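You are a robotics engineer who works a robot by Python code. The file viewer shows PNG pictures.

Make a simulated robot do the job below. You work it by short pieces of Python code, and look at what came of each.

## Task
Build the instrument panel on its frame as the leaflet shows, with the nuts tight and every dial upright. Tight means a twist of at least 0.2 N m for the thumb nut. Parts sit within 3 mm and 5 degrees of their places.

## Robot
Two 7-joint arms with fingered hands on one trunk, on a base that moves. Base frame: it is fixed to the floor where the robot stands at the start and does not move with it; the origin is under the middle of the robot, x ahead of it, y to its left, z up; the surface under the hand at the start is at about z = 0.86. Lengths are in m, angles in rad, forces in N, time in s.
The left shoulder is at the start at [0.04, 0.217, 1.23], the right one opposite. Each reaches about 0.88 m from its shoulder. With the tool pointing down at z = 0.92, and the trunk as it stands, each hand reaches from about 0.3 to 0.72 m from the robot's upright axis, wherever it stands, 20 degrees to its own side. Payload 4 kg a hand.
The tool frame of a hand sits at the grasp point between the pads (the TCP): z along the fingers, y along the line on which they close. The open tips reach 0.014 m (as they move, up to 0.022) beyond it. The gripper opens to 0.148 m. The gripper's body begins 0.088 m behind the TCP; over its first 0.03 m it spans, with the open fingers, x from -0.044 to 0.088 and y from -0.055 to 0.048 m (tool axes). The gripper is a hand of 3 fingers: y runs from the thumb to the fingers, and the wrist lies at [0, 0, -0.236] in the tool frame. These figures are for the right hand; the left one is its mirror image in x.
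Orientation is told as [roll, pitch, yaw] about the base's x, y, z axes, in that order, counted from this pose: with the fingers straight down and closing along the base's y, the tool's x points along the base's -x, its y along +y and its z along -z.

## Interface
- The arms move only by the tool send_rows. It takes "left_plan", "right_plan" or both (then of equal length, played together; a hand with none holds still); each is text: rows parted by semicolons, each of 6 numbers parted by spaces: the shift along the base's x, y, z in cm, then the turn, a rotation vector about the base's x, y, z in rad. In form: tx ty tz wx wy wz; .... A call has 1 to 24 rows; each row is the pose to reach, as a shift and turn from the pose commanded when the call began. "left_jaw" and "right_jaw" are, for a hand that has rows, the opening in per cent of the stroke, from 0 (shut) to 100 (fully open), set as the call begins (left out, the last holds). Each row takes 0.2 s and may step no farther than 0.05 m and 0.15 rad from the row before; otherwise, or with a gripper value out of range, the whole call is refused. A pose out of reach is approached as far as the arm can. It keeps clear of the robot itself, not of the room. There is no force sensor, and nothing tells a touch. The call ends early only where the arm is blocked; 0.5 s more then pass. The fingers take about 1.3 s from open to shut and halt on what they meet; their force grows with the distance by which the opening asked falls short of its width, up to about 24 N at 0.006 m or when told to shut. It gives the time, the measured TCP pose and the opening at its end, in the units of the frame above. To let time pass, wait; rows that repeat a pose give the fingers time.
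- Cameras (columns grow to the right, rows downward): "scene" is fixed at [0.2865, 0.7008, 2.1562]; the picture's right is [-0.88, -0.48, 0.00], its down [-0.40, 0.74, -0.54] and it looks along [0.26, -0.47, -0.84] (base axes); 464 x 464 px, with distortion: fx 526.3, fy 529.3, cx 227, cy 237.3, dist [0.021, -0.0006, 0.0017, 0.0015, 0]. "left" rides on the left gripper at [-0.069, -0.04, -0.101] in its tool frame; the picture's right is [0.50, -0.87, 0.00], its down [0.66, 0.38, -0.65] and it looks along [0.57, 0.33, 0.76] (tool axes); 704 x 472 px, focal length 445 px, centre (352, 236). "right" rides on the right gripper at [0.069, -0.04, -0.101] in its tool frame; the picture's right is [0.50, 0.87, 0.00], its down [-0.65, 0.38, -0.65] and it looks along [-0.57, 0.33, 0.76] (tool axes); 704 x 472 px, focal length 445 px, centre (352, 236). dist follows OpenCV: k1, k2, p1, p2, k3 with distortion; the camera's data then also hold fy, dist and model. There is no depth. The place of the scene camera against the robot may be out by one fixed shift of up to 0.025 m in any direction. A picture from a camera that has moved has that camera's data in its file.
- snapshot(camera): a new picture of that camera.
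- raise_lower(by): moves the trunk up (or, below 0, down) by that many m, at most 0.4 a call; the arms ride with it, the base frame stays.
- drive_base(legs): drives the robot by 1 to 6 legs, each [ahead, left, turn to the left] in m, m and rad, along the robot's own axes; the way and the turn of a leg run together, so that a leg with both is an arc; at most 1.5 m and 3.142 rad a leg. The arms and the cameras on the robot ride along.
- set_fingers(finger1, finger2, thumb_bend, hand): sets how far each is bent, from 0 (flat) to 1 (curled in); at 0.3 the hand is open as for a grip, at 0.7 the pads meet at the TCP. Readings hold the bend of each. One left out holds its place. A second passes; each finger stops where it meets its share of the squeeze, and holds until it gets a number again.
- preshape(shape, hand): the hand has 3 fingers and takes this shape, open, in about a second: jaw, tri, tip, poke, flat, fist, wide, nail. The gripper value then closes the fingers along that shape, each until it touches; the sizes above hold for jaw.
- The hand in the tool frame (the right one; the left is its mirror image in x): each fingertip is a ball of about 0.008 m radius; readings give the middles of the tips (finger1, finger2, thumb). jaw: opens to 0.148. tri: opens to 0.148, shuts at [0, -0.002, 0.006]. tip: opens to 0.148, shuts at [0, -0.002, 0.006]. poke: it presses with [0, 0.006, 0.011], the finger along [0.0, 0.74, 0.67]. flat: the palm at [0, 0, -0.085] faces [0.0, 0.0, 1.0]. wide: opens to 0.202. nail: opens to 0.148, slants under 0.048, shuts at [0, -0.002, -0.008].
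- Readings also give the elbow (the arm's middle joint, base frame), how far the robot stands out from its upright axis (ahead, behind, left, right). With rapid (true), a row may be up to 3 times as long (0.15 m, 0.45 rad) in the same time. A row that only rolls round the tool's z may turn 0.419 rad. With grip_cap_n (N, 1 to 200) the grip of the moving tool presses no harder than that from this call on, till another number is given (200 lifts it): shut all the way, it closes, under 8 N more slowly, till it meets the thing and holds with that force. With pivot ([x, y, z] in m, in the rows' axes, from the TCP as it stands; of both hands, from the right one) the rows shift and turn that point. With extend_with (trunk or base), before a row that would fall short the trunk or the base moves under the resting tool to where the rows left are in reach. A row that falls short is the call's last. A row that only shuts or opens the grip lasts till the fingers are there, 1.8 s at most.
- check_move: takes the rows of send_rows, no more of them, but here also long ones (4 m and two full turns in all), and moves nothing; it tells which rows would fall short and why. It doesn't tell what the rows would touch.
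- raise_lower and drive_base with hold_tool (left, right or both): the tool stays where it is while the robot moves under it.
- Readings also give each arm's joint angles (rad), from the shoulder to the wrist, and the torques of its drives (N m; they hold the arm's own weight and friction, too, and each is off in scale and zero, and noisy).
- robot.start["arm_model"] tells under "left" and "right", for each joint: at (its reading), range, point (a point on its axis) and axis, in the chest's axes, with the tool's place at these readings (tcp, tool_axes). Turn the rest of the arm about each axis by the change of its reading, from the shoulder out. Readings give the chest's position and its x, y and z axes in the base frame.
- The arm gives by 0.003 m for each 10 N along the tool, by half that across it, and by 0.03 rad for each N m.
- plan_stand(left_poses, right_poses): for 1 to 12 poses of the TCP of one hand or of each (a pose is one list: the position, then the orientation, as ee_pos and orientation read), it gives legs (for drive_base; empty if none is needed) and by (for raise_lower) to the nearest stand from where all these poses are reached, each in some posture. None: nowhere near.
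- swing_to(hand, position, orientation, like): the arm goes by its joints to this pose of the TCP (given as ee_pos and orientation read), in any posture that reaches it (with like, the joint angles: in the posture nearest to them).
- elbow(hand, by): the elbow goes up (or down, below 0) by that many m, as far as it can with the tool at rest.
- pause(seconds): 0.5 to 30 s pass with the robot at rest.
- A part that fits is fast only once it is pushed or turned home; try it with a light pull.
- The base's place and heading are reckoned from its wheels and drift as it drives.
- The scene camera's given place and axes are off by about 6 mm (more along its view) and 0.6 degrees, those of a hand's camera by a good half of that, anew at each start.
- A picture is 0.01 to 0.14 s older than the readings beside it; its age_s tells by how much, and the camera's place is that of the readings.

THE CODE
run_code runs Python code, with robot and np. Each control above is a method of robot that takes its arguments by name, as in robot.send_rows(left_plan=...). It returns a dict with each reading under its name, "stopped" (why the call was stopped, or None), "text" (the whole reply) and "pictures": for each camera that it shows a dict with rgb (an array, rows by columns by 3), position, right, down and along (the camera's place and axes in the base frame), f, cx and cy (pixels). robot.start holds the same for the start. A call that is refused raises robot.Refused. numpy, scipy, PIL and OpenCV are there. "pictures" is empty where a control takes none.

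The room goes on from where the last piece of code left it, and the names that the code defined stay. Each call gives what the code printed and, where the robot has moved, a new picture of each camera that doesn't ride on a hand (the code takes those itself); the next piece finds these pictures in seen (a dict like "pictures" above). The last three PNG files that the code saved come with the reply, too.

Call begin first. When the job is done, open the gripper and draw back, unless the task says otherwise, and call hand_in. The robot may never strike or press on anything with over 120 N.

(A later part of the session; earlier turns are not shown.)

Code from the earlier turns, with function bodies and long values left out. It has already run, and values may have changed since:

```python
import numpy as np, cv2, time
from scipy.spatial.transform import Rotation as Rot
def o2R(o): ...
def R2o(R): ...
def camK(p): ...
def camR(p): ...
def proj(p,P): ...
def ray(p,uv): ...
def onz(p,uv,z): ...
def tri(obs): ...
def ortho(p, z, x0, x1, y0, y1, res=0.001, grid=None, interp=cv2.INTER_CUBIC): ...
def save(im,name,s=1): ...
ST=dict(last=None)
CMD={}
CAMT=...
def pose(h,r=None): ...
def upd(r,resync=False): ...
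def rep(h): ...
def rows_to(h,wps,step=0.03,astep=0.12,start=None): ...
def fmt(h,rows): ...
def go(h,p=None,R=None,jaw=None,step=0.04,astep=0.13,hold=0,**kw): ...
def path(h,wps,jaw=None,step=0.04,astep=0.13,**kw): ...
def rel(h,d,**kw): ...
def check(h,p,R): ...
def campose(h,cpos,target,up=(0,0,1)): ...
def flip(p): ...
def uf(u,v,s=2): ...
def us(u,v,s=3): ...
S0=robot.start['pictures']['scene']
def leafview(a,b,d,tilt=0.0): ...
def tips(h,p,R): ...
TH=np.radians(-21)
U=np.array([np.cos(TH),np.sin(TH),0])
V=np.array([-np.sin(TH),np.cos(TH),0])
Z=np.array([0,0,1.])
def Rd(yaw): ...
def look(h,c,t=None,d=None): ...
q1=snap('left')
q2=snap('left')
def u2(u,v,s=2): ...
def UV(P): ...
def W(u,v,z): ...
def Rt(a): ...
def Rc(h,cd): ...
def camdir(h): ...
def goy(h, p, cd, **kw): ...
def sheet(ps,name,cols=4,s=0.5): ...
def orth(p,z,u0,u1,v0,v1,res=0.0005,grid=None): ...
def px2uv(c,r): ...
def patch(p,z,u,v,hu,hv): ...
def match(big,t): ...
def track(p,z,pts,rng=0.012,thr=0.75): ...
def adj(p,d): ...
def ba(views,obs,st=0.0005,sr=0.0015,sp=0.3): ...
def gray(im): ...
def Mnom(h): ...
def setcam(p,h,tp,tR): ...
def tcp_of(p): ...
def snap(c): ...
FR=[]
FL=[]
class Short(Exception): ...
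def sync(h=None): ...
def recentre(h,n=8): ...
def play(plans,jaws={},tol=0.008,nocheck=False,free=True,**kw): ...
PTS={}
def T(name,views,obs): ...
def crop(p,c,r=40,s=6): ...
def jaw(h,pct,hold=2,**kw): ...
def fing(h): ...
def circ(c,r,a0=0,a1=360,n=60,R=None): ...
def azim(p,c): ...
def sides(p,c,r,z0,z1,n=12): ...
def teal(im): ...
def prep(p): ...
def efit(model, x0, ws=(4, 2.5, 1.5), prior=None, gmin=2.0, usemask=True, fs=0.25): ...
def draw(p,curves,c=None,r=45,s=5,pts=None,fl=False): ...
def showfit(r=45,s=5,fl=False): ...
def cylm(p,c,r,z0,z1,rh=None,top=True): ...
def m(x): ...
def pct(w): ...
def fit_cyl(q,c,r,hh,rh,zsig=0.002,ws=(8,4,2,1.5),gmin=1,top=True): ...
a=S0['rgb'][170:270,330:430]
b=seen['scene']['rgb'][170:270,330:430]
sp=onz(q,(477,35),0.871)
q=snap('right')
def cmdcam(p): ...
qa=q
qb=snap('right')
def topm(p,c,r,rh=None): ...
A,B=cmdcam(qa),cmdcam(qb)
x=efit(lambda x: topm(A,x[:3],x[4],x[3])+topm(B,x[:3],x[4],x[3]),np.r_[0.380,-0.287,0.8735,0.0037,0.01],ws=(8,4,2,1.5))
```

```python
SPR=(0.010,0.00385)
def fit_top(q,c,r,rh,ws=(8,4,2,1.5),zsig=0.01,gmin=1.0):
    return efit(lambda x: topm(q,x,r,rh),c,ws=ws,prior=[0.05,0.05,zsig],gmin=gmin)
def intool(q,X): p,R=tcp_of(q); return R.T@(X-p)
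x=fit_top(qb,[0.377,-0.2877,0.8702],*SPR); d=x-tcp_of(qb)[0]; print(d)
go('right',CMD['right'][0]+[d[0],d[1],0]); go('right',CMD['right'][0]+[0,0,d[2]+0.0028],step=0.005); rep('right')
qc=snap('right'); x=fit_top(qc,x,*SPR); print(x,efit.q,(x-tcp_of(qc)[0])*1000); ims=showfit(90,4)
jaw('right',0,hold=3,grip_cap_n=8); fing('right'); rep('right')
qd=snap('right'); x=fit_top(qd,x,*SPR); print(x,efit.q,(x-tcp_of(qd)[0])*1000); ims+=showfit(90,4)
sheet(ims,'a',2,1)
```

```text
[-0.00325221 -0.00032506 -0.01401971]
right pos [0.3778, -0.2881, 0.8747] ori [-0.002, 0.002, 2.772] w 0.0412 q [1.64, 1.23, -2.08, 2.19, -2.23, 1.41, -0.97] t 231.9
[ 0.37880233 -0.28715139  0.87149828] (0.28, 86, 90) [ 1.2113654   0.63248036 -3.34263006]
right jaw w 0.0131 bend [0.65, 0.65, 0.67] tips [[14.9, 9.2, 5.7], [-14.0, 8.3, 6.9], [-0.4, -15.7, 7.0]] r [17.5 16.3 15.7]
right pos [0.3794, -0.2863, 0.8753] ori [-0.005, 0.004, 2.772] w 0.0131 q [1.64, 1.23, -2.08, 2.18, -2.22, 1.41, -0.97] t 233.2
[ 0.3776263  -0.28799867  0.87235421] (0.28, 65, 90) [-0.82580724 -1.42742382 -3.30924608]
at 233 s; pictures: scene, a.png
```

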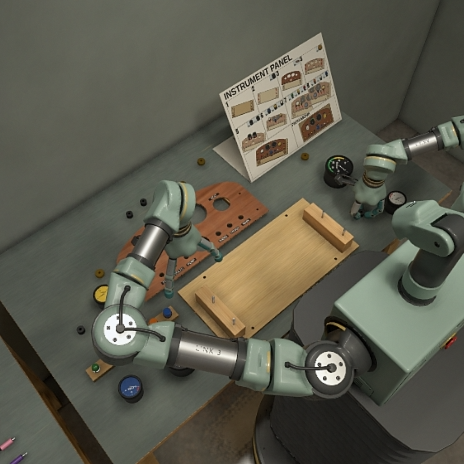

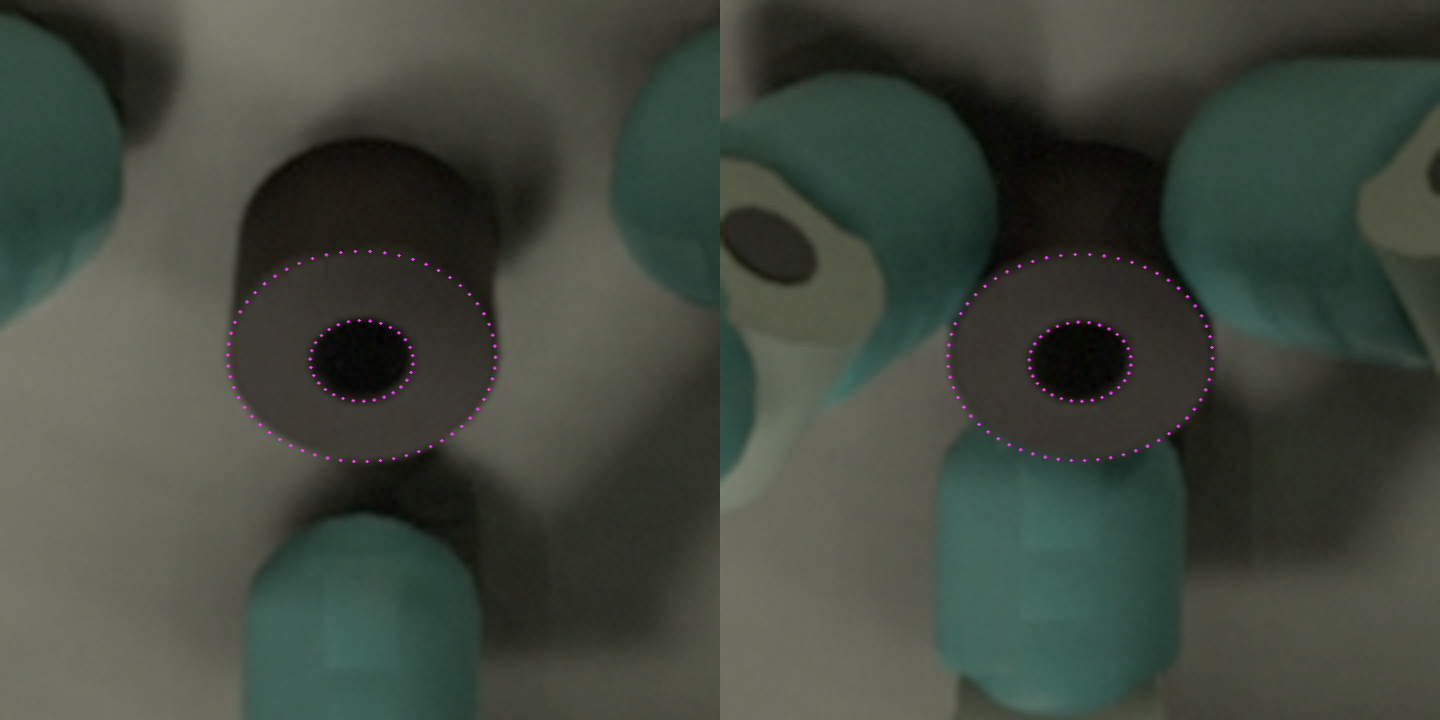

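```python
go('right',CMD['right'][0]+[0,0,0.03],step=0.008)
qe=snap('right'); p_,R_=tcp_of(qe); x=fit_top(qe,p_+[0,0,-0.003],*SPR); print(efit.q,intool(qe,x)*1000); fing('right')
go('right',CMD['right'][0]*[1,1,0]+[0,0,1.01],step=0.025)
s=PTS['sRN']
goy('right',[s[0],s[1],1.01],0,step=0.025); go('right',[s[0],s[1],0.992],step=0.01); rep('right')
q=snap('right'); save(q,'a',2)
p,R=campose('left',W(0.46,0.27,0.985),s+[0,0,0.01],(0,0,1)); print(UV(p),tips('left',p,R)@np.array([U,V,Z]).T,check('left',p,R))
```

```text
(0.14, 58, 90) [1.36282639 1.73421502 1.13137621]
right jaw w 0.0124 bend [0.65, 0.67, 0.67] tips [[14.4, 8.8, 5.9], [-12.8, 8.0, 6.0], [0.0, -13.4, 6.3]] r [16.9 15.1 13.4]
right pos [0.3938, -0.1497, 0.9903] ori [-0.003, -0.004, 2.254] w 0.0128 q [1.77, 0.95, -1.8, 2.49, -2.08, 1.72, -0.04] t 239.0
[0.4411 0.1437 0.9687] [[0.37467451 0.17899297 0.93565337]
 [0.43187945 0.08175045 1.02138794]
 [0.51536365 0.15792474 0.93572787]] every row is in reach
left fingertips at the last pose, as now bent (base frame): [[0.414, 0.033, 0.934], [0.433, -0.079, 1.021], [0.538, -0.037, 0.934]]
at 239 s; pictures: scene, a.png
```

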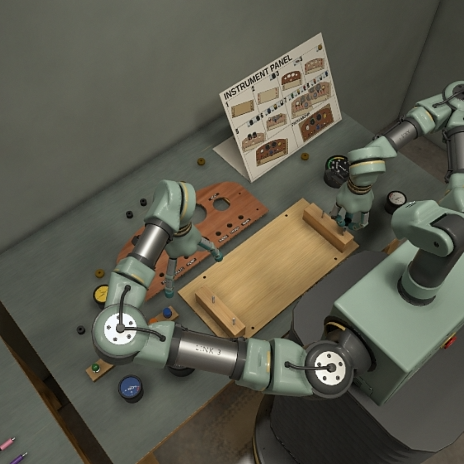

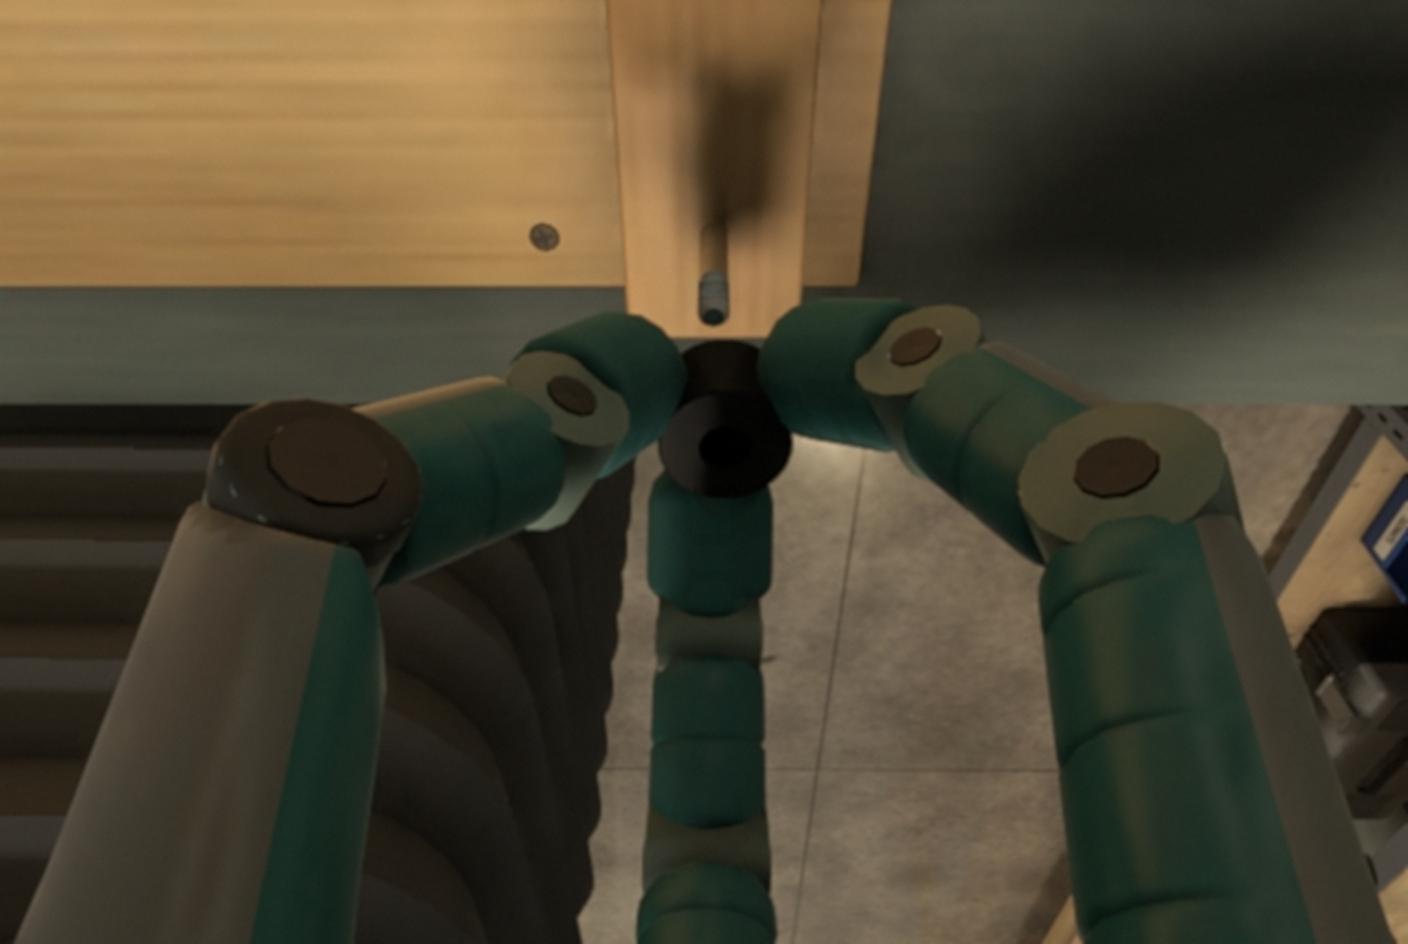

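```python
go('right',CMD['right'][0]+[0,0,0.015],step=0.01)
r=robot.drive_base(legs=[[-0.06,0,0]],hold_tool='both'); upd(r,True); print(r['robot x, y, heading']); rep('right'); rep('left')
go('right',[s[0],s[1],0.992],Rc('right',0),step=0.01)
p,R=campose('left',W(0.46,0.31,0.99),s+[0,0,0.01],(0,0,1)); print(UV(p),tips('left',p,R)@np.array([U,V,Z]).T)
go('left',p+[0,0,0.1],R); go('left',p,R,step=0.02); rep('left')
q=snap('right'); ql=snap('left'); save(flip(ql),'a',2)
sheet([crop(q,(356,190),90,4),crop(ql,proj(ql,s+[0,0,0.01]),90,4)[::-1,::-1]],'b',2,1)
```

```text
[0.1152, 0.19, -0.358]
right pos [0.3959, -0.1499, 1.0045] ori [0.0, 0.002, 2.253] w 0.0127 q [1.81, 0.89, -1.81, 2.27, -2.03, 1.72, -0.21] t 241.8
left pos [0.6754, 0.2228, 1.0981] ori [0.006, 0.001, 1.206] w 0.1477 q [1.87, 0.73, -1.69, 1.68, -2.0, 2.0, 0.28] t 241.8
[0.4435 0.1835 0.973 ] [[0.37642647 0.21768495 0.940088  ]
 [0.4353796  0.12106108 1.02533637]
 [0.51748496 0.19925112 0.94016122]]
left pos [0.4798, 0.0136, 0.9722] ori [0.451, 0.647, 1.755] w 0.1477 q [1.11, 0.56, -1.24, 2.02, -1.98, 1.26, 1.36] t 246.8
at 247 s; pictures: scene, a.png, b.png
```

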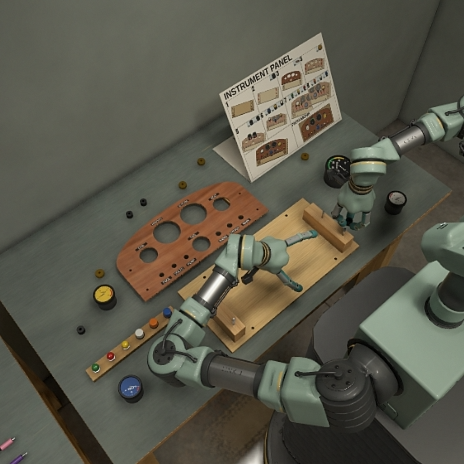

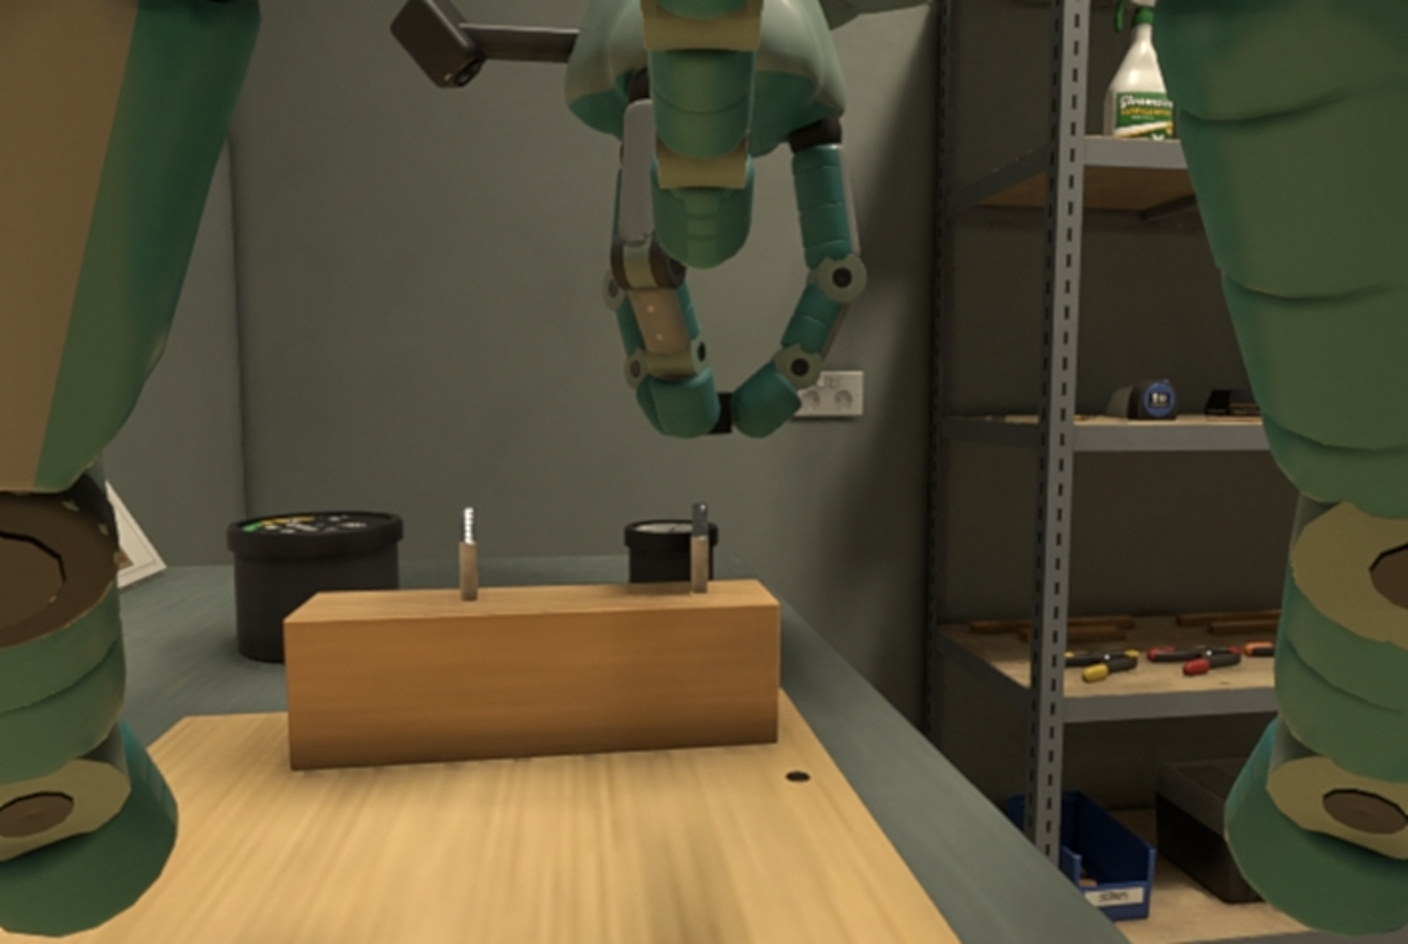

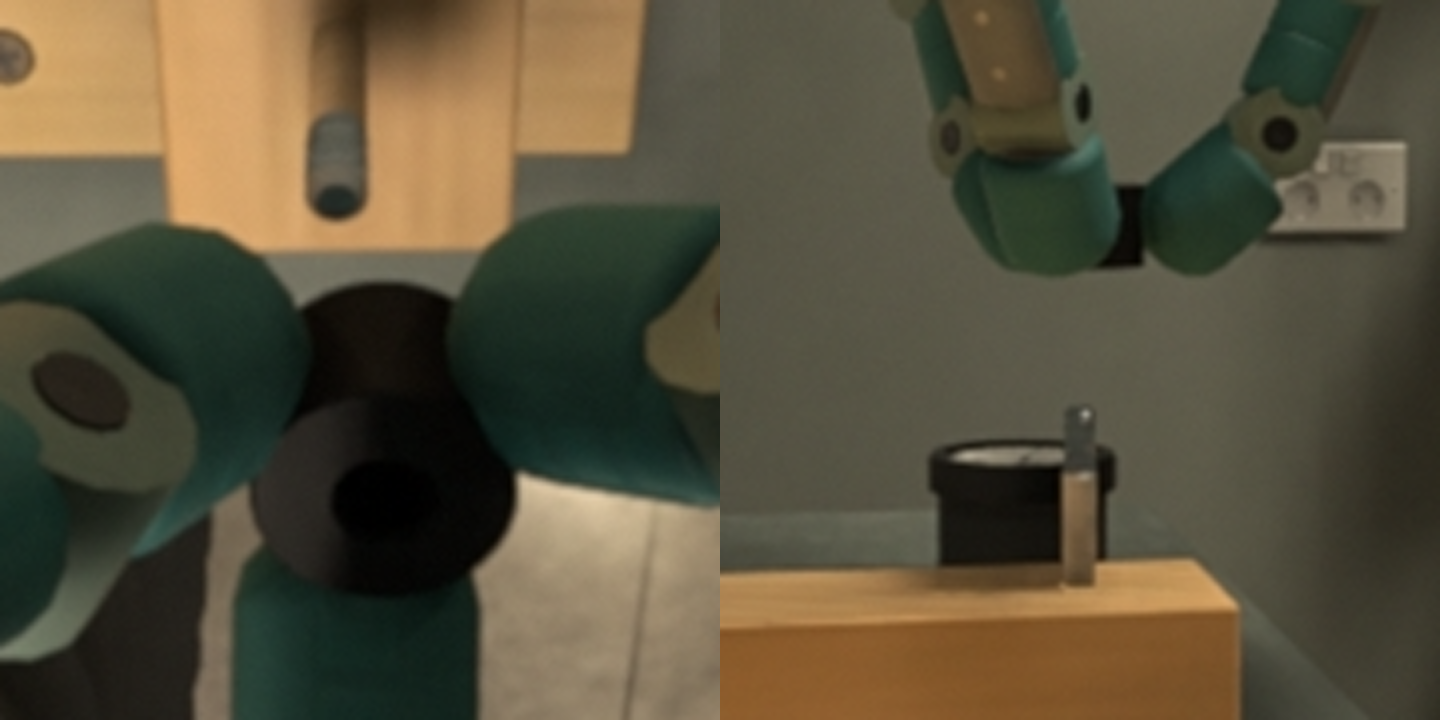

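```python
def shift(p,d):
    prep(p); q=dict(p); q['position']=p['position']+np.array(d); q['src']=p.get('src',p); return q
def showfit(r=45,s=5,fl=False):
    cur,T_=efit.last; ps=[]
    for p,_ in cur:
        if not any(p['rgb'] is q['rgb'] for q in ps): ps.append(p)
    return [draw(p,[P for q,P in cur if q['rgb'] is p['rgb']],r=r,s=s,fl=fl) for p in ps]
def studm(p,c,r=0.003,ch=0.0008,z0=0.012,z1=0.0015,top=True,base=None):
    a=azim(p,c); o=[(p,s) for s in sides(p,c,r,c[2]-z0,c[2]-z1,10)]
    el=np.degrees(np.arctan2(p['position'][2]-c[2],np.linalg.norm(p['position'][:2]-c[:2])))
    if top: o.append((p,circ(c,r-ch,a+135,a+225,7)))
    if top and el>30: o.append((p,circ(c,r-ch,a-70,a+70,10)))
    if base: o.append((p,circ([c[0],c[1],c[2]-base],r,a-50,a+50,7)))
    return o
s1=onz(q,(356-90+337/4,190-90+202/4),0.952)
x=efit(lambda x: studm(q,np.r_[x[:2],0.952],x[2],x[3],z0=0.011),np.r_[s1[:2],0.003,0.0008],ws=(3,2,1.5)); print(x,efit.q); ims=showfit(25,12)
c=np.round(proj(ql,s+[0,0,0.01])); 
uvt=(c[0]+90-(1079-720)/4-.4,c[1]+90-407/4-.4); print(uvt,proj(ql,s1))
X,e=tri([(q,proj(q,np.r_[x[:2],0.952])),(ql,uvt)]); print(UV(X),e)
d=ray(ql,uvt); X2=ql['position']+d*((X-ql['position'])@d)
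x2=efit(lambda x: studm(ql,x[:3],x[3],0.0008,z0=0.030,base=x[4]),np.r_[X2,0.003,0.034],ws=(2,1.5),prior=[.002,.002,.002,1,1]); print(x2,efit.q); ims+=showfit(33,9,True)
sheet([cv2.resize(i,(600,600)) for i in ims],'a',2,1)
```

```text
[ 0.3914913  -0.15009101  0.00294152  0.00110745] (0.02, 36, 37)
(np.float64(353.85), np.float64(219.85)) [352.52094834 217.67493405]
[0.4202 0.0002 0.9536] [array([-0.,  0.]), array([ 0., -0.])]
[ 0.39229491 -0.15034488  0.95324114  0.00304711  0.034     ] (0.08, 31, 34)
at 247 s; pictures: a.png
```

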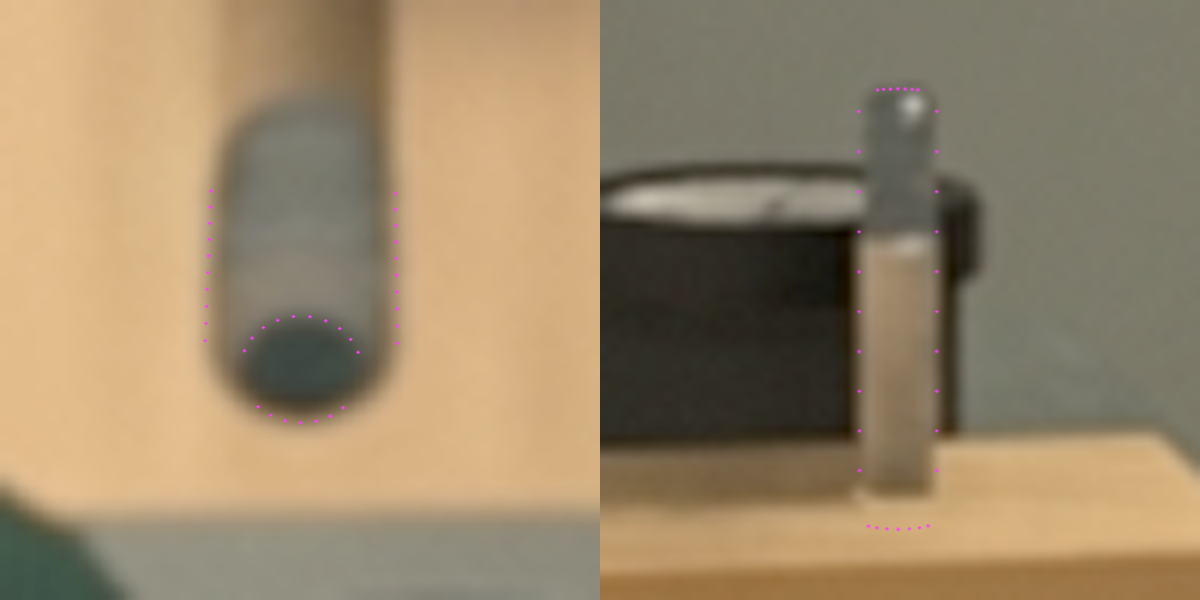

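```python
def held(q,r,rh,z=0.002,ws=(8,4,2,1.5),gmin=0.8,usemask=False,c0=None):
    p_,R_=tcp_of(q); c0=np.array([0,0,z]) if c0 is None else c0
    x=efit(lambda x: topm(q,x,r,rh),p_+R_@c0,ws=ws,prior=[0.05,0.05,0.01],gmin=gmin,usemask=usemask); return x
sx=held(q,*SPR,c0=np.array([0.0014,0.0017,0.0015])); print('spacer',UV(sx),efit.q,intool(q,sx)*1000); ims=showfit(50,6)
st=np.r_[x[:2],0.952]; print('stud',UV(st),'own: spacer-stud',UV(sx-st))
def sidem(p,c,r,hh):
    a=azim(p,c); s_=sides(p,c,r,c[2]-hh+0.0005,c[2]-hh+0.004,6)
    return [(p,s_[0]),(p,circ([c[0],c[1],c[2]-hh],r,a+15,a+65,8)),(p,circ(c,r,a+30,a+65,6))]
y=efit(lambda x: sidem(ql,x[:3],0.010,x[3]),np.r_[sx+(x2[:3]-st),0.0133],ws=(3,2,1.5),prior=[.002,.002,.002,1],usemask=False); print(y,efit.q,'side: spacer-stud',UV(y[:3]-x2[:3])); ims+=showfit(25,12,True)
sheet(ims,'a',2,1)
```

```text
spacer [ 0.4166 -0.0036  0.9914] (0.3, 81, 90) [0.11951588 2.36790556 2.64077125]
stud [0.4193 0.0002 0.952 ] own: spacer-stud [-0.0027 -0.0038  0.0394]
[ 0.38912787 -0.15325807  0.99280932  0.01440179] (0.09, 24, 20) side: spacer-stud [-0.0019 -0.0039  0.0396]
at 247 s; pictures: a.png
```

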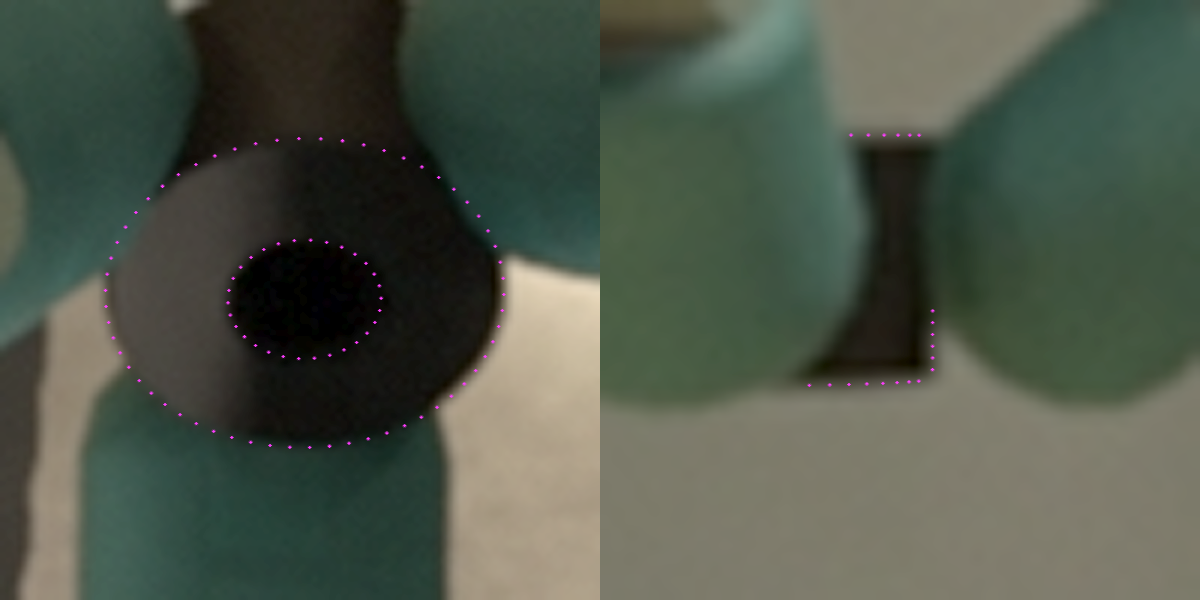

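```python
rel('right',W(0.0021,0.0038,0)); rel('right',W(0,0,-0.022),step=0.008)
def own_stud(q,guess,zt=0.952,base=0.032):
    # stud seen from the holder's camera when its top is hidden: sides and foot
    return efit(lambda x: studm(q,np.r_[x[:2],zt],0.003,0.0011,z0=0.029,z1=0.014,top=False,base=base),guess[:2],ws=(4,2,1.5),prior=[0.003,0.003],usemask=True)
q=snap('right'); ql=snap('left')
sx=held(q,*SPR,c0=np.array([0.0001,0.0023,0.0026])); print('spacer',UV(sx),efit.q,intool(q,sx)*1000)
sv=own_stud(q,st); print(UV(sx-np.r_[sv,0.952]),efit.q); ims=showfit(50,6)
x2=efit(lambda x: studm(ql,x[:3],0.003,0.0011,z0=0.028,base=0.032),x2[:3],ws=(3,2,1.5),prior=[.002,.002,.002])
y=efit(lambda x: sidem(ql,x[:3],0.010,0.0143),x2+[0,0,0.0175],ws=(4,2,1.5),prior=[.002,.002,.002],usemask=False); print(efit.q,'side: spacer-stud',UV(y-x2)); ims+=showfit(50,6,True)
sheet(ims,'a',2,1)
```

```text
spacer [0.4189 0.     0.969 ] (0.26, 81, 90) [0.80442316 2.03174327 2.10065669]
[ 0.0008 -0.0004  0.017 ] (0.13, 27, 27)
(0.14, 23, 20) side: spacer-stud [0.0022 0.0183 0.0195]
at 249 s; pictures: scene, a.png
```

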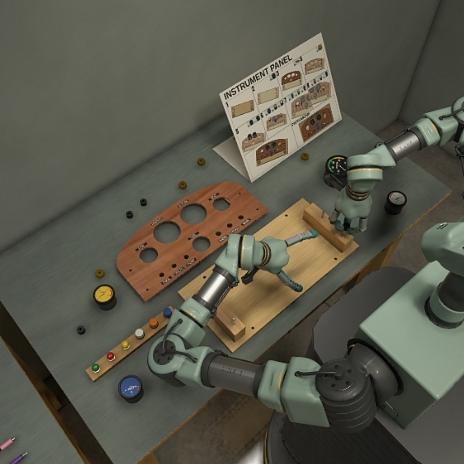

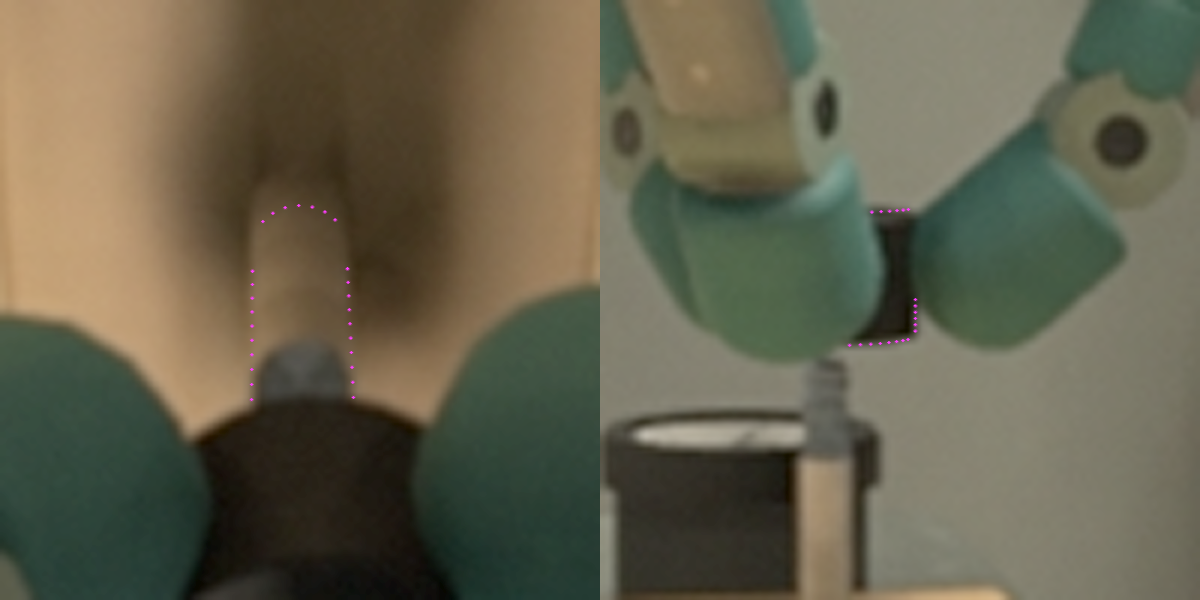

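```python
rel('right',W(0.0003,0.0003,-0.012),step=0.003,free=False)
q=snap('right'); ql=snap('left')
sx=held(q,*SPR,c0=np.array([0.0005,0.0021,0.0023])); print('spacer',UV(sx),efit.q,intool(q,sx)*1000); rep('right')
sheet([crop(q,(356,200),60,5),crop(ql,proj(ql,s),60,5)[::-1,::-1]],'a',2,1)
```

```text
spacer [0.4194 0.0002 0.957 ] (0.22, 78, 90) [0.61745203 2.22803947 2.44643988]
right pos [0.3941, -0.149, 0.9604] ori [0.0, 0.003, 2.253] w 0.0122 q [1.7, 0.88, -1.85, 2.27, -2.13, 1.65, -0.15] t 250.5
at 250 s; pictures: scene, a.png
```

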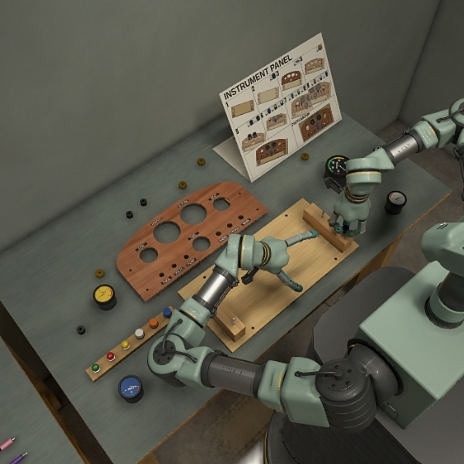

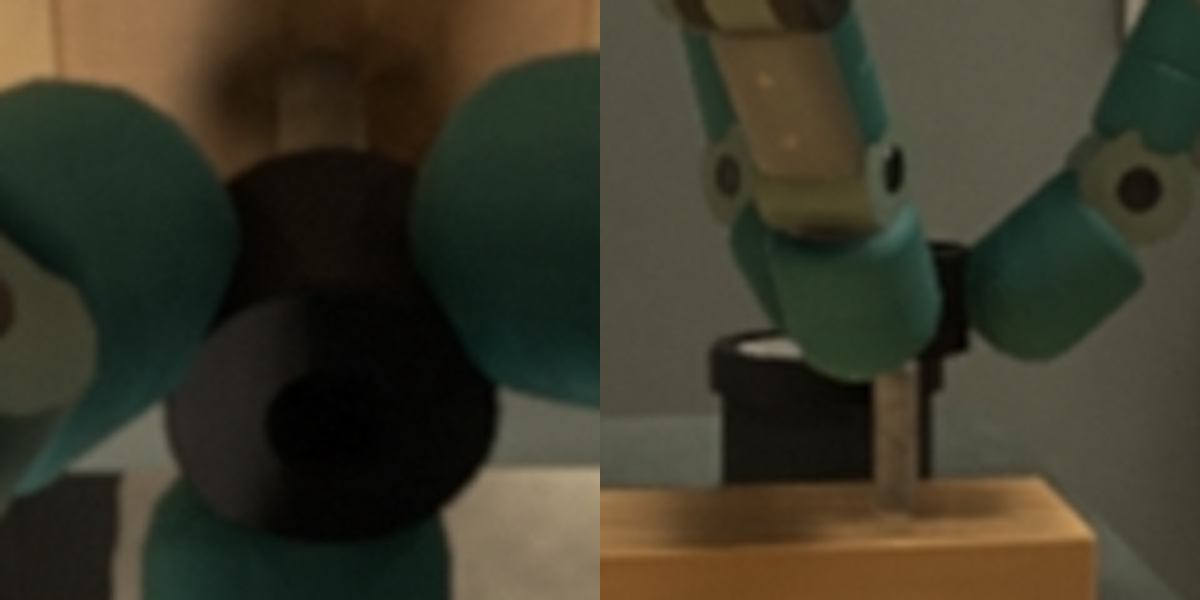

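```python
rel('right',W(0,0,-0.0215),step=0.004,free=False)
ql=snap('left'); a=crop(ql,proj(ql,s),60,5)[::-1,::-1]
jaw('right',pct(0.036),hold=3)
rel('right',W(0,0,0.06),step=0.015)
q=snap('right'); ql=snap('left')
sheet([a,crop(ql,proj(ql,s),60,5)[::-1,::-1],crop(q,proj(q,s),60,5)],'a',3,1)
```

```text
at 255 s; pictures: scene, a.png
```

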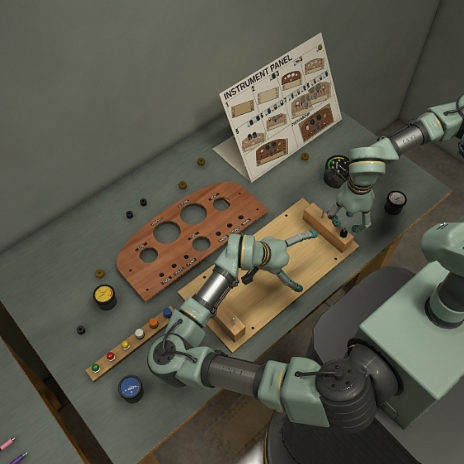

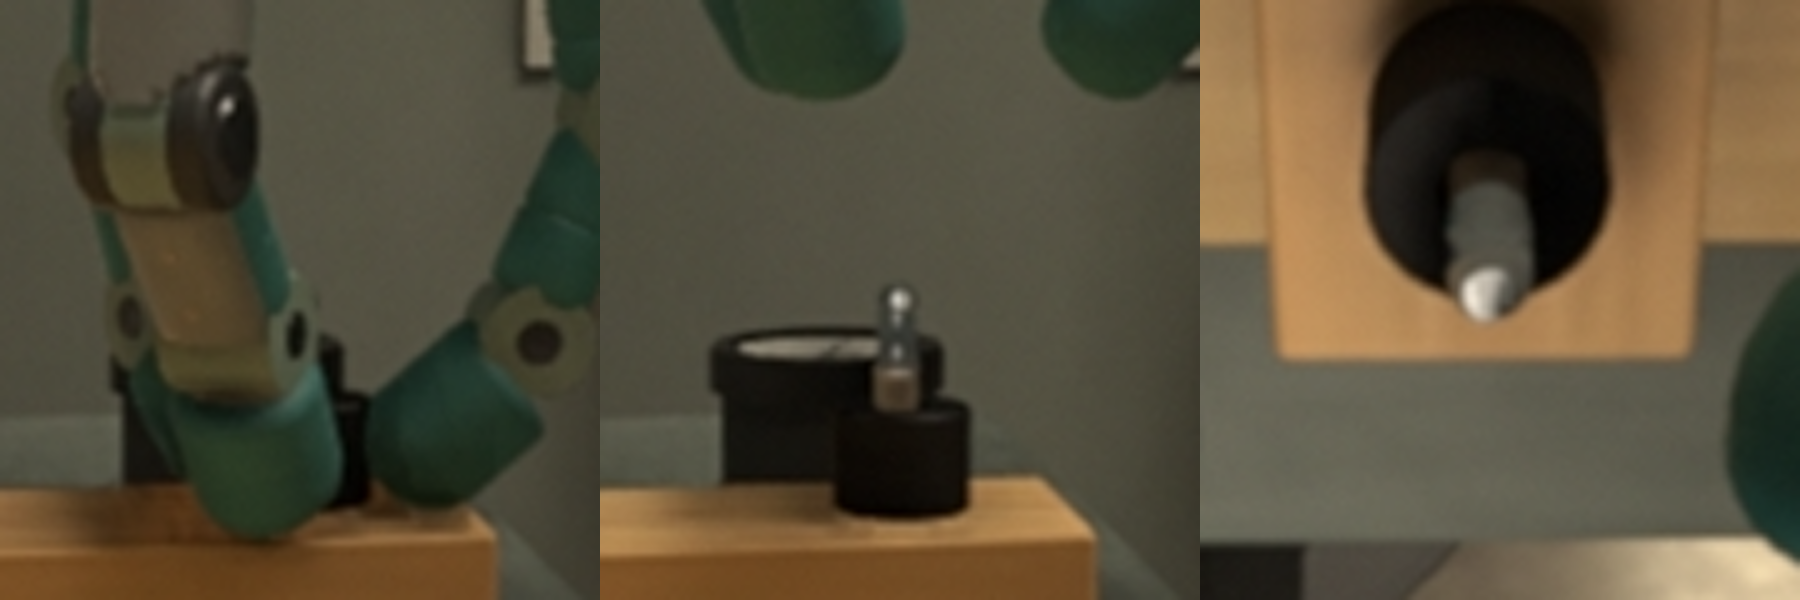

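```python
go('right',CMD['right'][0]*[1,1,0]+[0,0,1.1],step=0.03)
go('left',CMD['left'][0]+[0,0,0.13],step=0.03); go('left',W(0.5,0.42,1.12),Rc('left',30))
print('legs',UV(onz(q1,u2(185,285),0)),UV(onz(q2,u2(388,448),0)),UV(onz(q2,u2(1115,503),0)))
L0=robot.start
print(UV(onz(FL[2],(118,262),0)),UV(onz(FL[2],(152,260),0)),UV(onz(FL[2],(200,323),0)))
print(UV(onz(FR[2],(465,322),0)),UV(onz(FR[2],(501,298),0)),UV(onz(FR[2],(398,424),0)))
# look backward, level
goy('left',W(0.45,0.62,1.15),-30)
ims=[]
for cd in (-60,-10):
    goy('left',None,cd); ims.append(snap('left'))
sheet([flip(i) for i in ims],'a',2,1)
BK=ims
```

```text
legs [-0.7071  0.321   0.    ] [-0.7036  0.3209  0.    ] [-0.2363 -0.9651  0.    ]
[-0.7223  1.6071  0.    ] [-0.7277  1.4579  0.    ] [-1.2564  1.4631  0.    ]
[-1.3839 -0.8979  0.    ] [-1.1238 -0.9888  0.    ] [-3.1847 -0.943   0.    ]
at 267 s; pictures: scene, a.png
```

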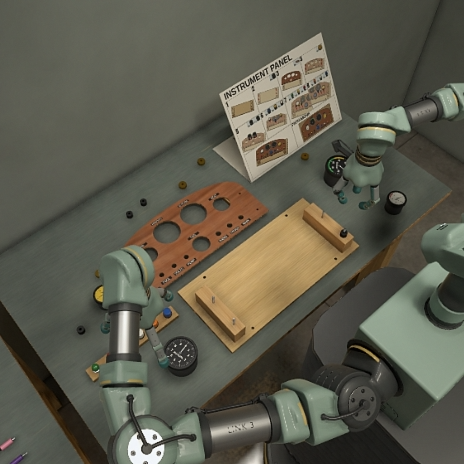

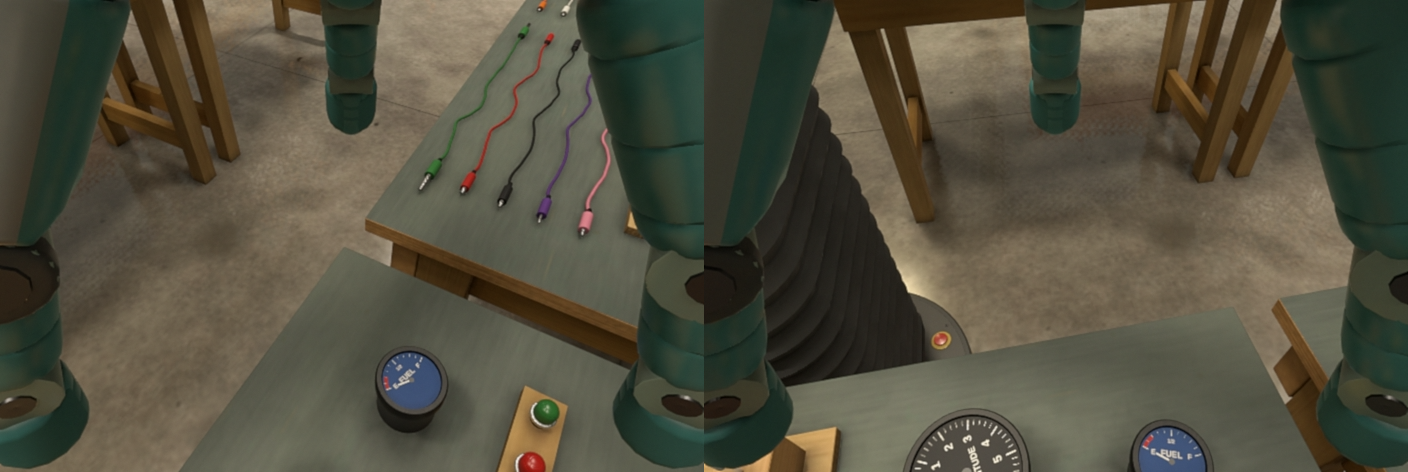

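```python
def base():
    x,y,th=ST['last']['robot x, y, heading']; print('base u,v,head',UV([x,y,0])[:2],round(np.degrees(th-TH),1),'trunk',ST['last']['trunk travel left (down, up)'],ST['last']['stands out'])
def drive(legs,**kw):
    r=robot.drive_base(legs=[[float(a) for a in l] for l in legs],**kw); upd(r,True); base()
goy('left',W(0.45,0.45,1.17),30); goy('right',W(0.42,0.0,1.17),-20)
base()
drive([[0,0,-np.pi/2]])
drive([[-0.10,0.085,0]])
rep('left'); print(UV(pose('left')[0]),UV(ST['last']['left_elbow']),UV(ST['last']['right_elbow']))
```

```text
base u,v,head [0.0395 0.2187] 0.5 trunk [-0.399, 0.107] [0.509, 0.276, 0.534, 0.541]
base u,v,head [0.0376 0.2162] -89.5 trunk [-0.398, 0.108] [0.508, 0.276, 0.533, 0.541]
base u,v,head [0.127  0.3206] -89.5 trunk [-0.398, 0.108] [0.509, 0.276, 0.533, 0.541]
left pos [0.3004, -0.2129, 1.1706] ori [0.003, 0.003, -0.884] w 0.1477 q [2.07, 0.84, -1.62, 1.98, -1.88, 2.14, -0.1] t 277.2
[ 0.3567 -0.0911  1.1706] [0.595  0.0459 1.3522] [-0.3476  0.0563  1.3653]
at 277 s; pictures: scene
```

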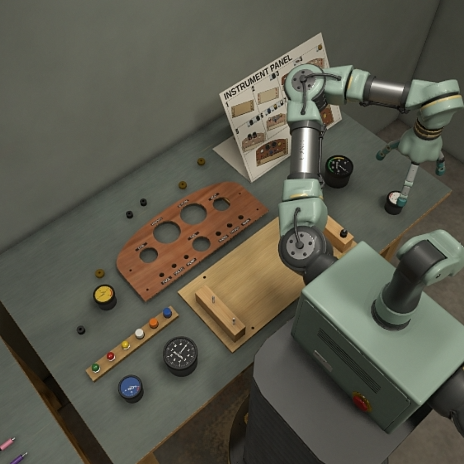

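```python
def ywps(h,p,cd,start=None,q7=None):
    p0,R0_=start or CMD[h]; t=R0_@CAMT[h][0]; c0=np.degrees(np.arctan2(t@V,t@U)); sg=1 if h=='left' else -1
    q7=ST['last'][h+'_joint angles'][6] if q7 is None else q7
    dl=(cd-c0+180)%360-180
    if abs(q7+sg*np.radians(dl))>2.95 and abs(q7+sg*np.radians(dl-360*np.sign(dl)))<abs(q7+sg*np.radians(dl)): dl-=360*np.sign(dl)
    p=p0 if p is None else np.array(p); n=max(1,int(np.ceil(abs(dl)/90)))
    return [(p0+(p-p0)*i/n,Rc(h,c0+dl*i/n)) for i in range(1,n+1)]
def goy(h,p,cd,**kw): return path(h,ywps(h,p,cd),**kw)
def chk(h,wps):
    return robot.check_move(**{h+'_plan':fmt(h,[(np.array(p),R) for p,R in wps])})['text'].split('\n')[0][:400]
via=[(W(0.62,0.05,1.15),Rc('left',-30)),(W(0.75,0.27,1.10),Rc('left',0))]
for nm,(u,v) in dict(spA=(0.909,0.405),spB=(0.921,0.344),nutM=(0.892,0.212),nutR=(0.928,0.106),nutL=(0.792,0.583),spC=(0.68,0.715),park=(0.64,0.60),park2=(0.66,-0.01),sRF=(0.5,0.0),sLF=(0.494,0.41),heat=(0.72,0.62)).items():
    print(nm,chk('left',via+[(W(u,v,1.0),Rc('left',60)),(W(u,v,0.873),Rc('left',60))]))
```

```text
spA left hand would fall short: row 1, 2, 3, 4 (row 1: joint 6 at its end (1 is at the shoulder); short by 0.024 m and 0.035 rad; another posture of the arm reaches the last pose; with extend_with the robot looks for a place from which the rows are in reach)
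spB left hand would fall short: row 1, 2, 3, 4 (row 1: joint 6 at its end (1 is at the shoulder); short by 0.024 m and 0.035 rad; another posture of the arm reaches the last pose; with extend_with the robot looks for a place from which the rows are in reach)
nutM left hand would fall short: row 1, 2, 3, 4 (row 1: joint 6 at its end (1 is at the shoulder); short by 0.024 m and 0.035 rad; another posture of the arm reaches the last pose; with extend_with the robot looks for a place from which the rows are in reach)
nutR left hand would fall short: row 1, 2, 3, 4 (row 1: joint 6 at its end (1 is at the shoulder); short by 0.024 m and 0.035 rad; another posture of the arm reaches the last pose; with extend_with the robot looks for a place from which the rows are in reach)
nutL left hand would fall short: row 1, 2, 3, 4 (row 1: joint 6 at its end (1 is at the shoulder); short by 0.024 m and 0.035 rad; another posture of the arm reaches the last pose; with extend_with the robot looks for a place from which the rows are in reach)
spC left hand would fall short: row 1, 2, 3, 4 (row 1: joint 6 at its end (1 is at the shoulder); short by 0.024 m and 0.035 rad; another posture of the arm reaches the last pose; with extend_with the robot looks for a place from which the rows are in reach)
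park left hand would fall short: row 1, 2, 3, 4 (row 1: joint 6 at its end (1 is at the shoulder); short by 0.024 m and 0.035 rad; another posture of the arm reaches the last pose; with extend_with the robot looks for a place from which the rows are in reach)
park2 left hand would fall short: row 1, 2, 3 (row 1: joint 6 at its end (1 is at the shoulder); short by 0.024 m and 0.035 rad; another posture of the arm reaches the last pose; with extend_with the robot looks for a place from which the rows are in reach)
sRF left hand would fall short: row 1, 2, 3 (row 1: joint 6 at its end (1 is at the shoulder); short by 0.024 m and 0.035 rad; another posture of the arm reaches the last pose; with extend_with the robot looks for a place from which the rows are in reach)
sLF left hand would fall short: row 1, 2, 3, 4 (row 1: joint 6 at its end (1 is at the shoulder); short by 0.024 m and 0.035 rad; the last pose is in reach with the trunk moved by 0.1 m; with extend_with the robot looks for a place from which the rows are in reach)
heat left hand would fall short: row 1, 2, 3, 4 (row 1: joint 6 at its end (1 is at the shoulder); short by 0.024 m and 0.035 rad; another posture of the arm reaches the last pose; with extend_with the robot looks for a place from which the rows are in reach)
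at 277 s; pictures: scene
```

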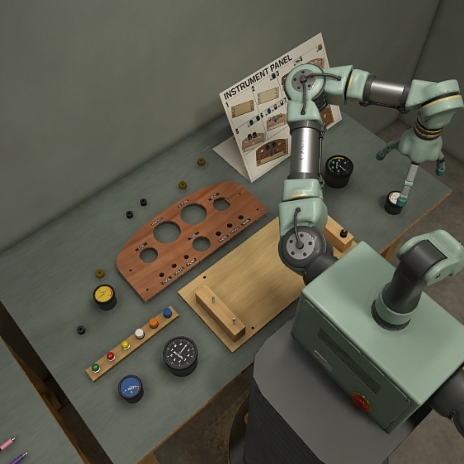

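```python
AM=robot.start['arm_model']
def fk(h,q,ch=None):
    m=AM[h]; R=np.eye(3); t=np.zeros(3); pts=[]
    for a,p,q0,qi in zip(m['axis'],m['point'],m['at'],q):
        a=np.array(a); a=a/np.linalg.norm(a); p=np.array(p); pts.append(R@p+t)
        Ri=Rot.from_rotvec(a*(qi-q0)).as_matrix(); t=R@(p-Ri@p)+t; R=R@Ri
    cp,cR=ch or (np.array(ST['last']['chest position']),np.array(ST['last']['chest axes']))
    return cp+cR@(R@np.array(m['tcp'])+t), cR@R@np.array(m['tool_axes']), cp+np.array(pts)@cR.T
for T_ in (False,True):
    cR=np.array(ST['last']['chest axes']); cR=cR.T if T_ else cR
    p_,R_,pts=fk('left',ST['last']['left_joint angles'],(np.array(ST['last']['chest position']),cR)); print(p_-pose('left')[0],np.abs(R_-pose('left')[1]).max())
via=[(W(0.60,-0.08,1.12),Rc('left',-45)),(W(0.66,0.0,1.05),Rc('left',-30)),(W(0.78,0.22,1.03),Rc('left',0))]
for nm,(u,v) in dict(spA=(0.909,0.405),spB=(0.921,0.344),nutM=(0.892,0.212),nutR=(0.928,0.106),nutL=(0.792,0.583),spC=(0.68,0.715),park=(0.64,0.60),park2=(0.66,-0.01),sRF=(0.5,0.0)).items():
    print(nm,chk('left',via+[(W(u,v,1.0),Rc('left',60)),(W(u,v,0.873),Rc('left',60))]))
```

```text
[-0.42574328  0.75784087  0.00176226] 1.6194345110222153
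[0.00083605 0.00414505 0.0018092 ] 0.012643709850156427
spA every row is in reach
spB every row is in reach
nutM every row is in reach
nutR every row is in reach
nutL left hand would fall short: row 4, 5 (row 4: joint 2, 5 at its end (1 is at the shoulder); short by 0.156 m and 0.454 rad; another posture of the arm reaches the last pose; with extend_with the robot looks for a place from which the rows are in reach)
spC left hand would fall short: row 4, 5 (row 4: joint 2, 5 at its end (1 is at the shoulder); short by 0.34 m and 0.698 rad; another posture of the arm reaches the last pose; with extend_with the robot looks for a place from which the rows are in reach)
park left hand would fall short: row 4, 5 (row 4: joint 2, 5 at its end (1 is at the shoulder); short by 0.253 m and 0.646 rad; another posture of the arm reaches the last pose; with extend_with the robot looks for a place from which the rows are in reach)
park2 every row is in reach
sRF every row is in reach
at 277 s; pictures: scene
```

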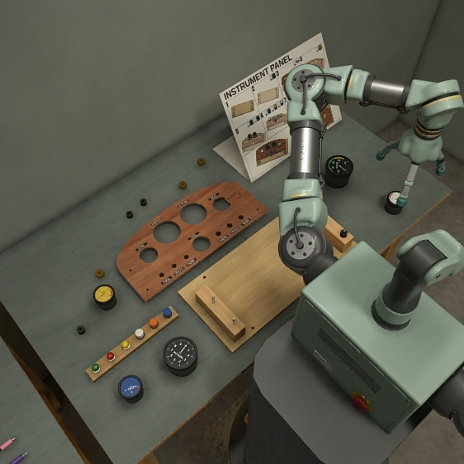

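```python
def fk(h,q,ch=None):
    m=AM[h]; R=np.eye(3); t=np.zeros(3); pts=[]
    for a,p,q0,qi in zip(m['axis'],m['point'],m['at'],q):
        a=np.array(a); a=a/np.linalg.norm(a); p=np.array(p); pts.append(R@p+t)
        Ri=Rot.from_rotvec(a*(qi-q0)).as_matrix(); t=R@(p-Ri@p)+t; R=R@Ri
    cp,cR=ch or (np.array(ST['last']['chest position']),np.array(ST['last']['chest axes']).T)
    return cp+cR@(R@np.array(m['tcp'])+t), cR@R@np.array(m['tool_axes']), cp+np.array(pts)@cR.T
def coarse(q,model,c,rng=0.015,step=0.0007):
    prep(q); gx=cv2.Sobel(q['lg'],cv2.CV_32F,1,0)/8; gy=cv2.Sobel(q['lg'],cv2.CV_32F,0,1)/8
    gx=cv2.GaussianBlur(gx,(0,0),0.8); gy=cv2.GaussianBlur(gy,(0,0),0.8)
    Ps=[];Ns=[]
    for p,P in model(np.array(c)):
        uv=proj(q,P); t=np.gradient(uv,axis=0); t/=np.linalg.norm(t,axis=1,keepdims=True); Ps.append(P); Ns.append(np.c_[-t[:,1],t[:,0]])
    P=np.vstack(Ps); N=np.vstack(Ns); g=np.arange(-rng,rng+1e-9,step); D=np.array([[a,b,0] for a in g for b in g])
    uv=proj(q,P[None]+D[:,None]); ix=np.clip(uv[...,0].round().astype(int),0,703); iy=np.clip(uv[...,1].round().astype(int),0,471)
    s=np.linalg.norm(gx[iy,ix]*N[None,:,0,None]+gy[iy,ix]*N[None,:,1,None],axis=2); t=np.linalg.norm(gx[iy,ix]*N[None,:,1,None]-gy[iy,ix]*N[None,:,0,None],axis=2)
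    sc=(np.sqrt(np.minimum(s,0.15))-np.sqrt(np.minimum(t,0.15))).mean(1); i=sc.argmax(); coarse.s=round(float(sc[i]),3)
    return np.array(c)+D[i]
def locate(q,c,r,rh,rng=0.015,zsig=0.003):
    c=coarse(q,lambda x: topm(q,x,r,rh),c,rng)
    return fit_top(q,c,r,rh,ws=(3,2,1.5),zsig=zsig)
path('left',[(W(0.58,-0.08,1.12),Rc('left',-45)),(W(0.65,0.02,1.05),Rc('left',-30)),(W(0.74,0.22,1.03),Rc('left',0))],jaw=pct(0.042),step=0.035)
goy('left',W(0.905,0.40,1.0),90,step=0.03); go('left',W(0.905,0.40,0.93),step=0.015); rep('left'); print(UV(ST['last']['left_elbow']))
q=snap('left'); x=locate(q,W(0.905,0.404,0.8705),*SPR,rng=0.02); print(UV(x),efit.q,coarse.s)
save(q,'a',1.5); sheet(showfit(50,6),'b',1,1)
```

```text
left pos [0.9896, 0.0495, 0.931] ori [-0.003, 0.001, 1.729] w 0.0415 q [1.86, 2.28, -1.68, 1.13, -2.42, 1.94, 0.31] t 287.1
[0.6376 0.4884 1.1692]
[0.9062 0.4067 0.8722] (0.17, 91, 90) 0.234
at 287 s; pictures: scene, a.png, b.png
```

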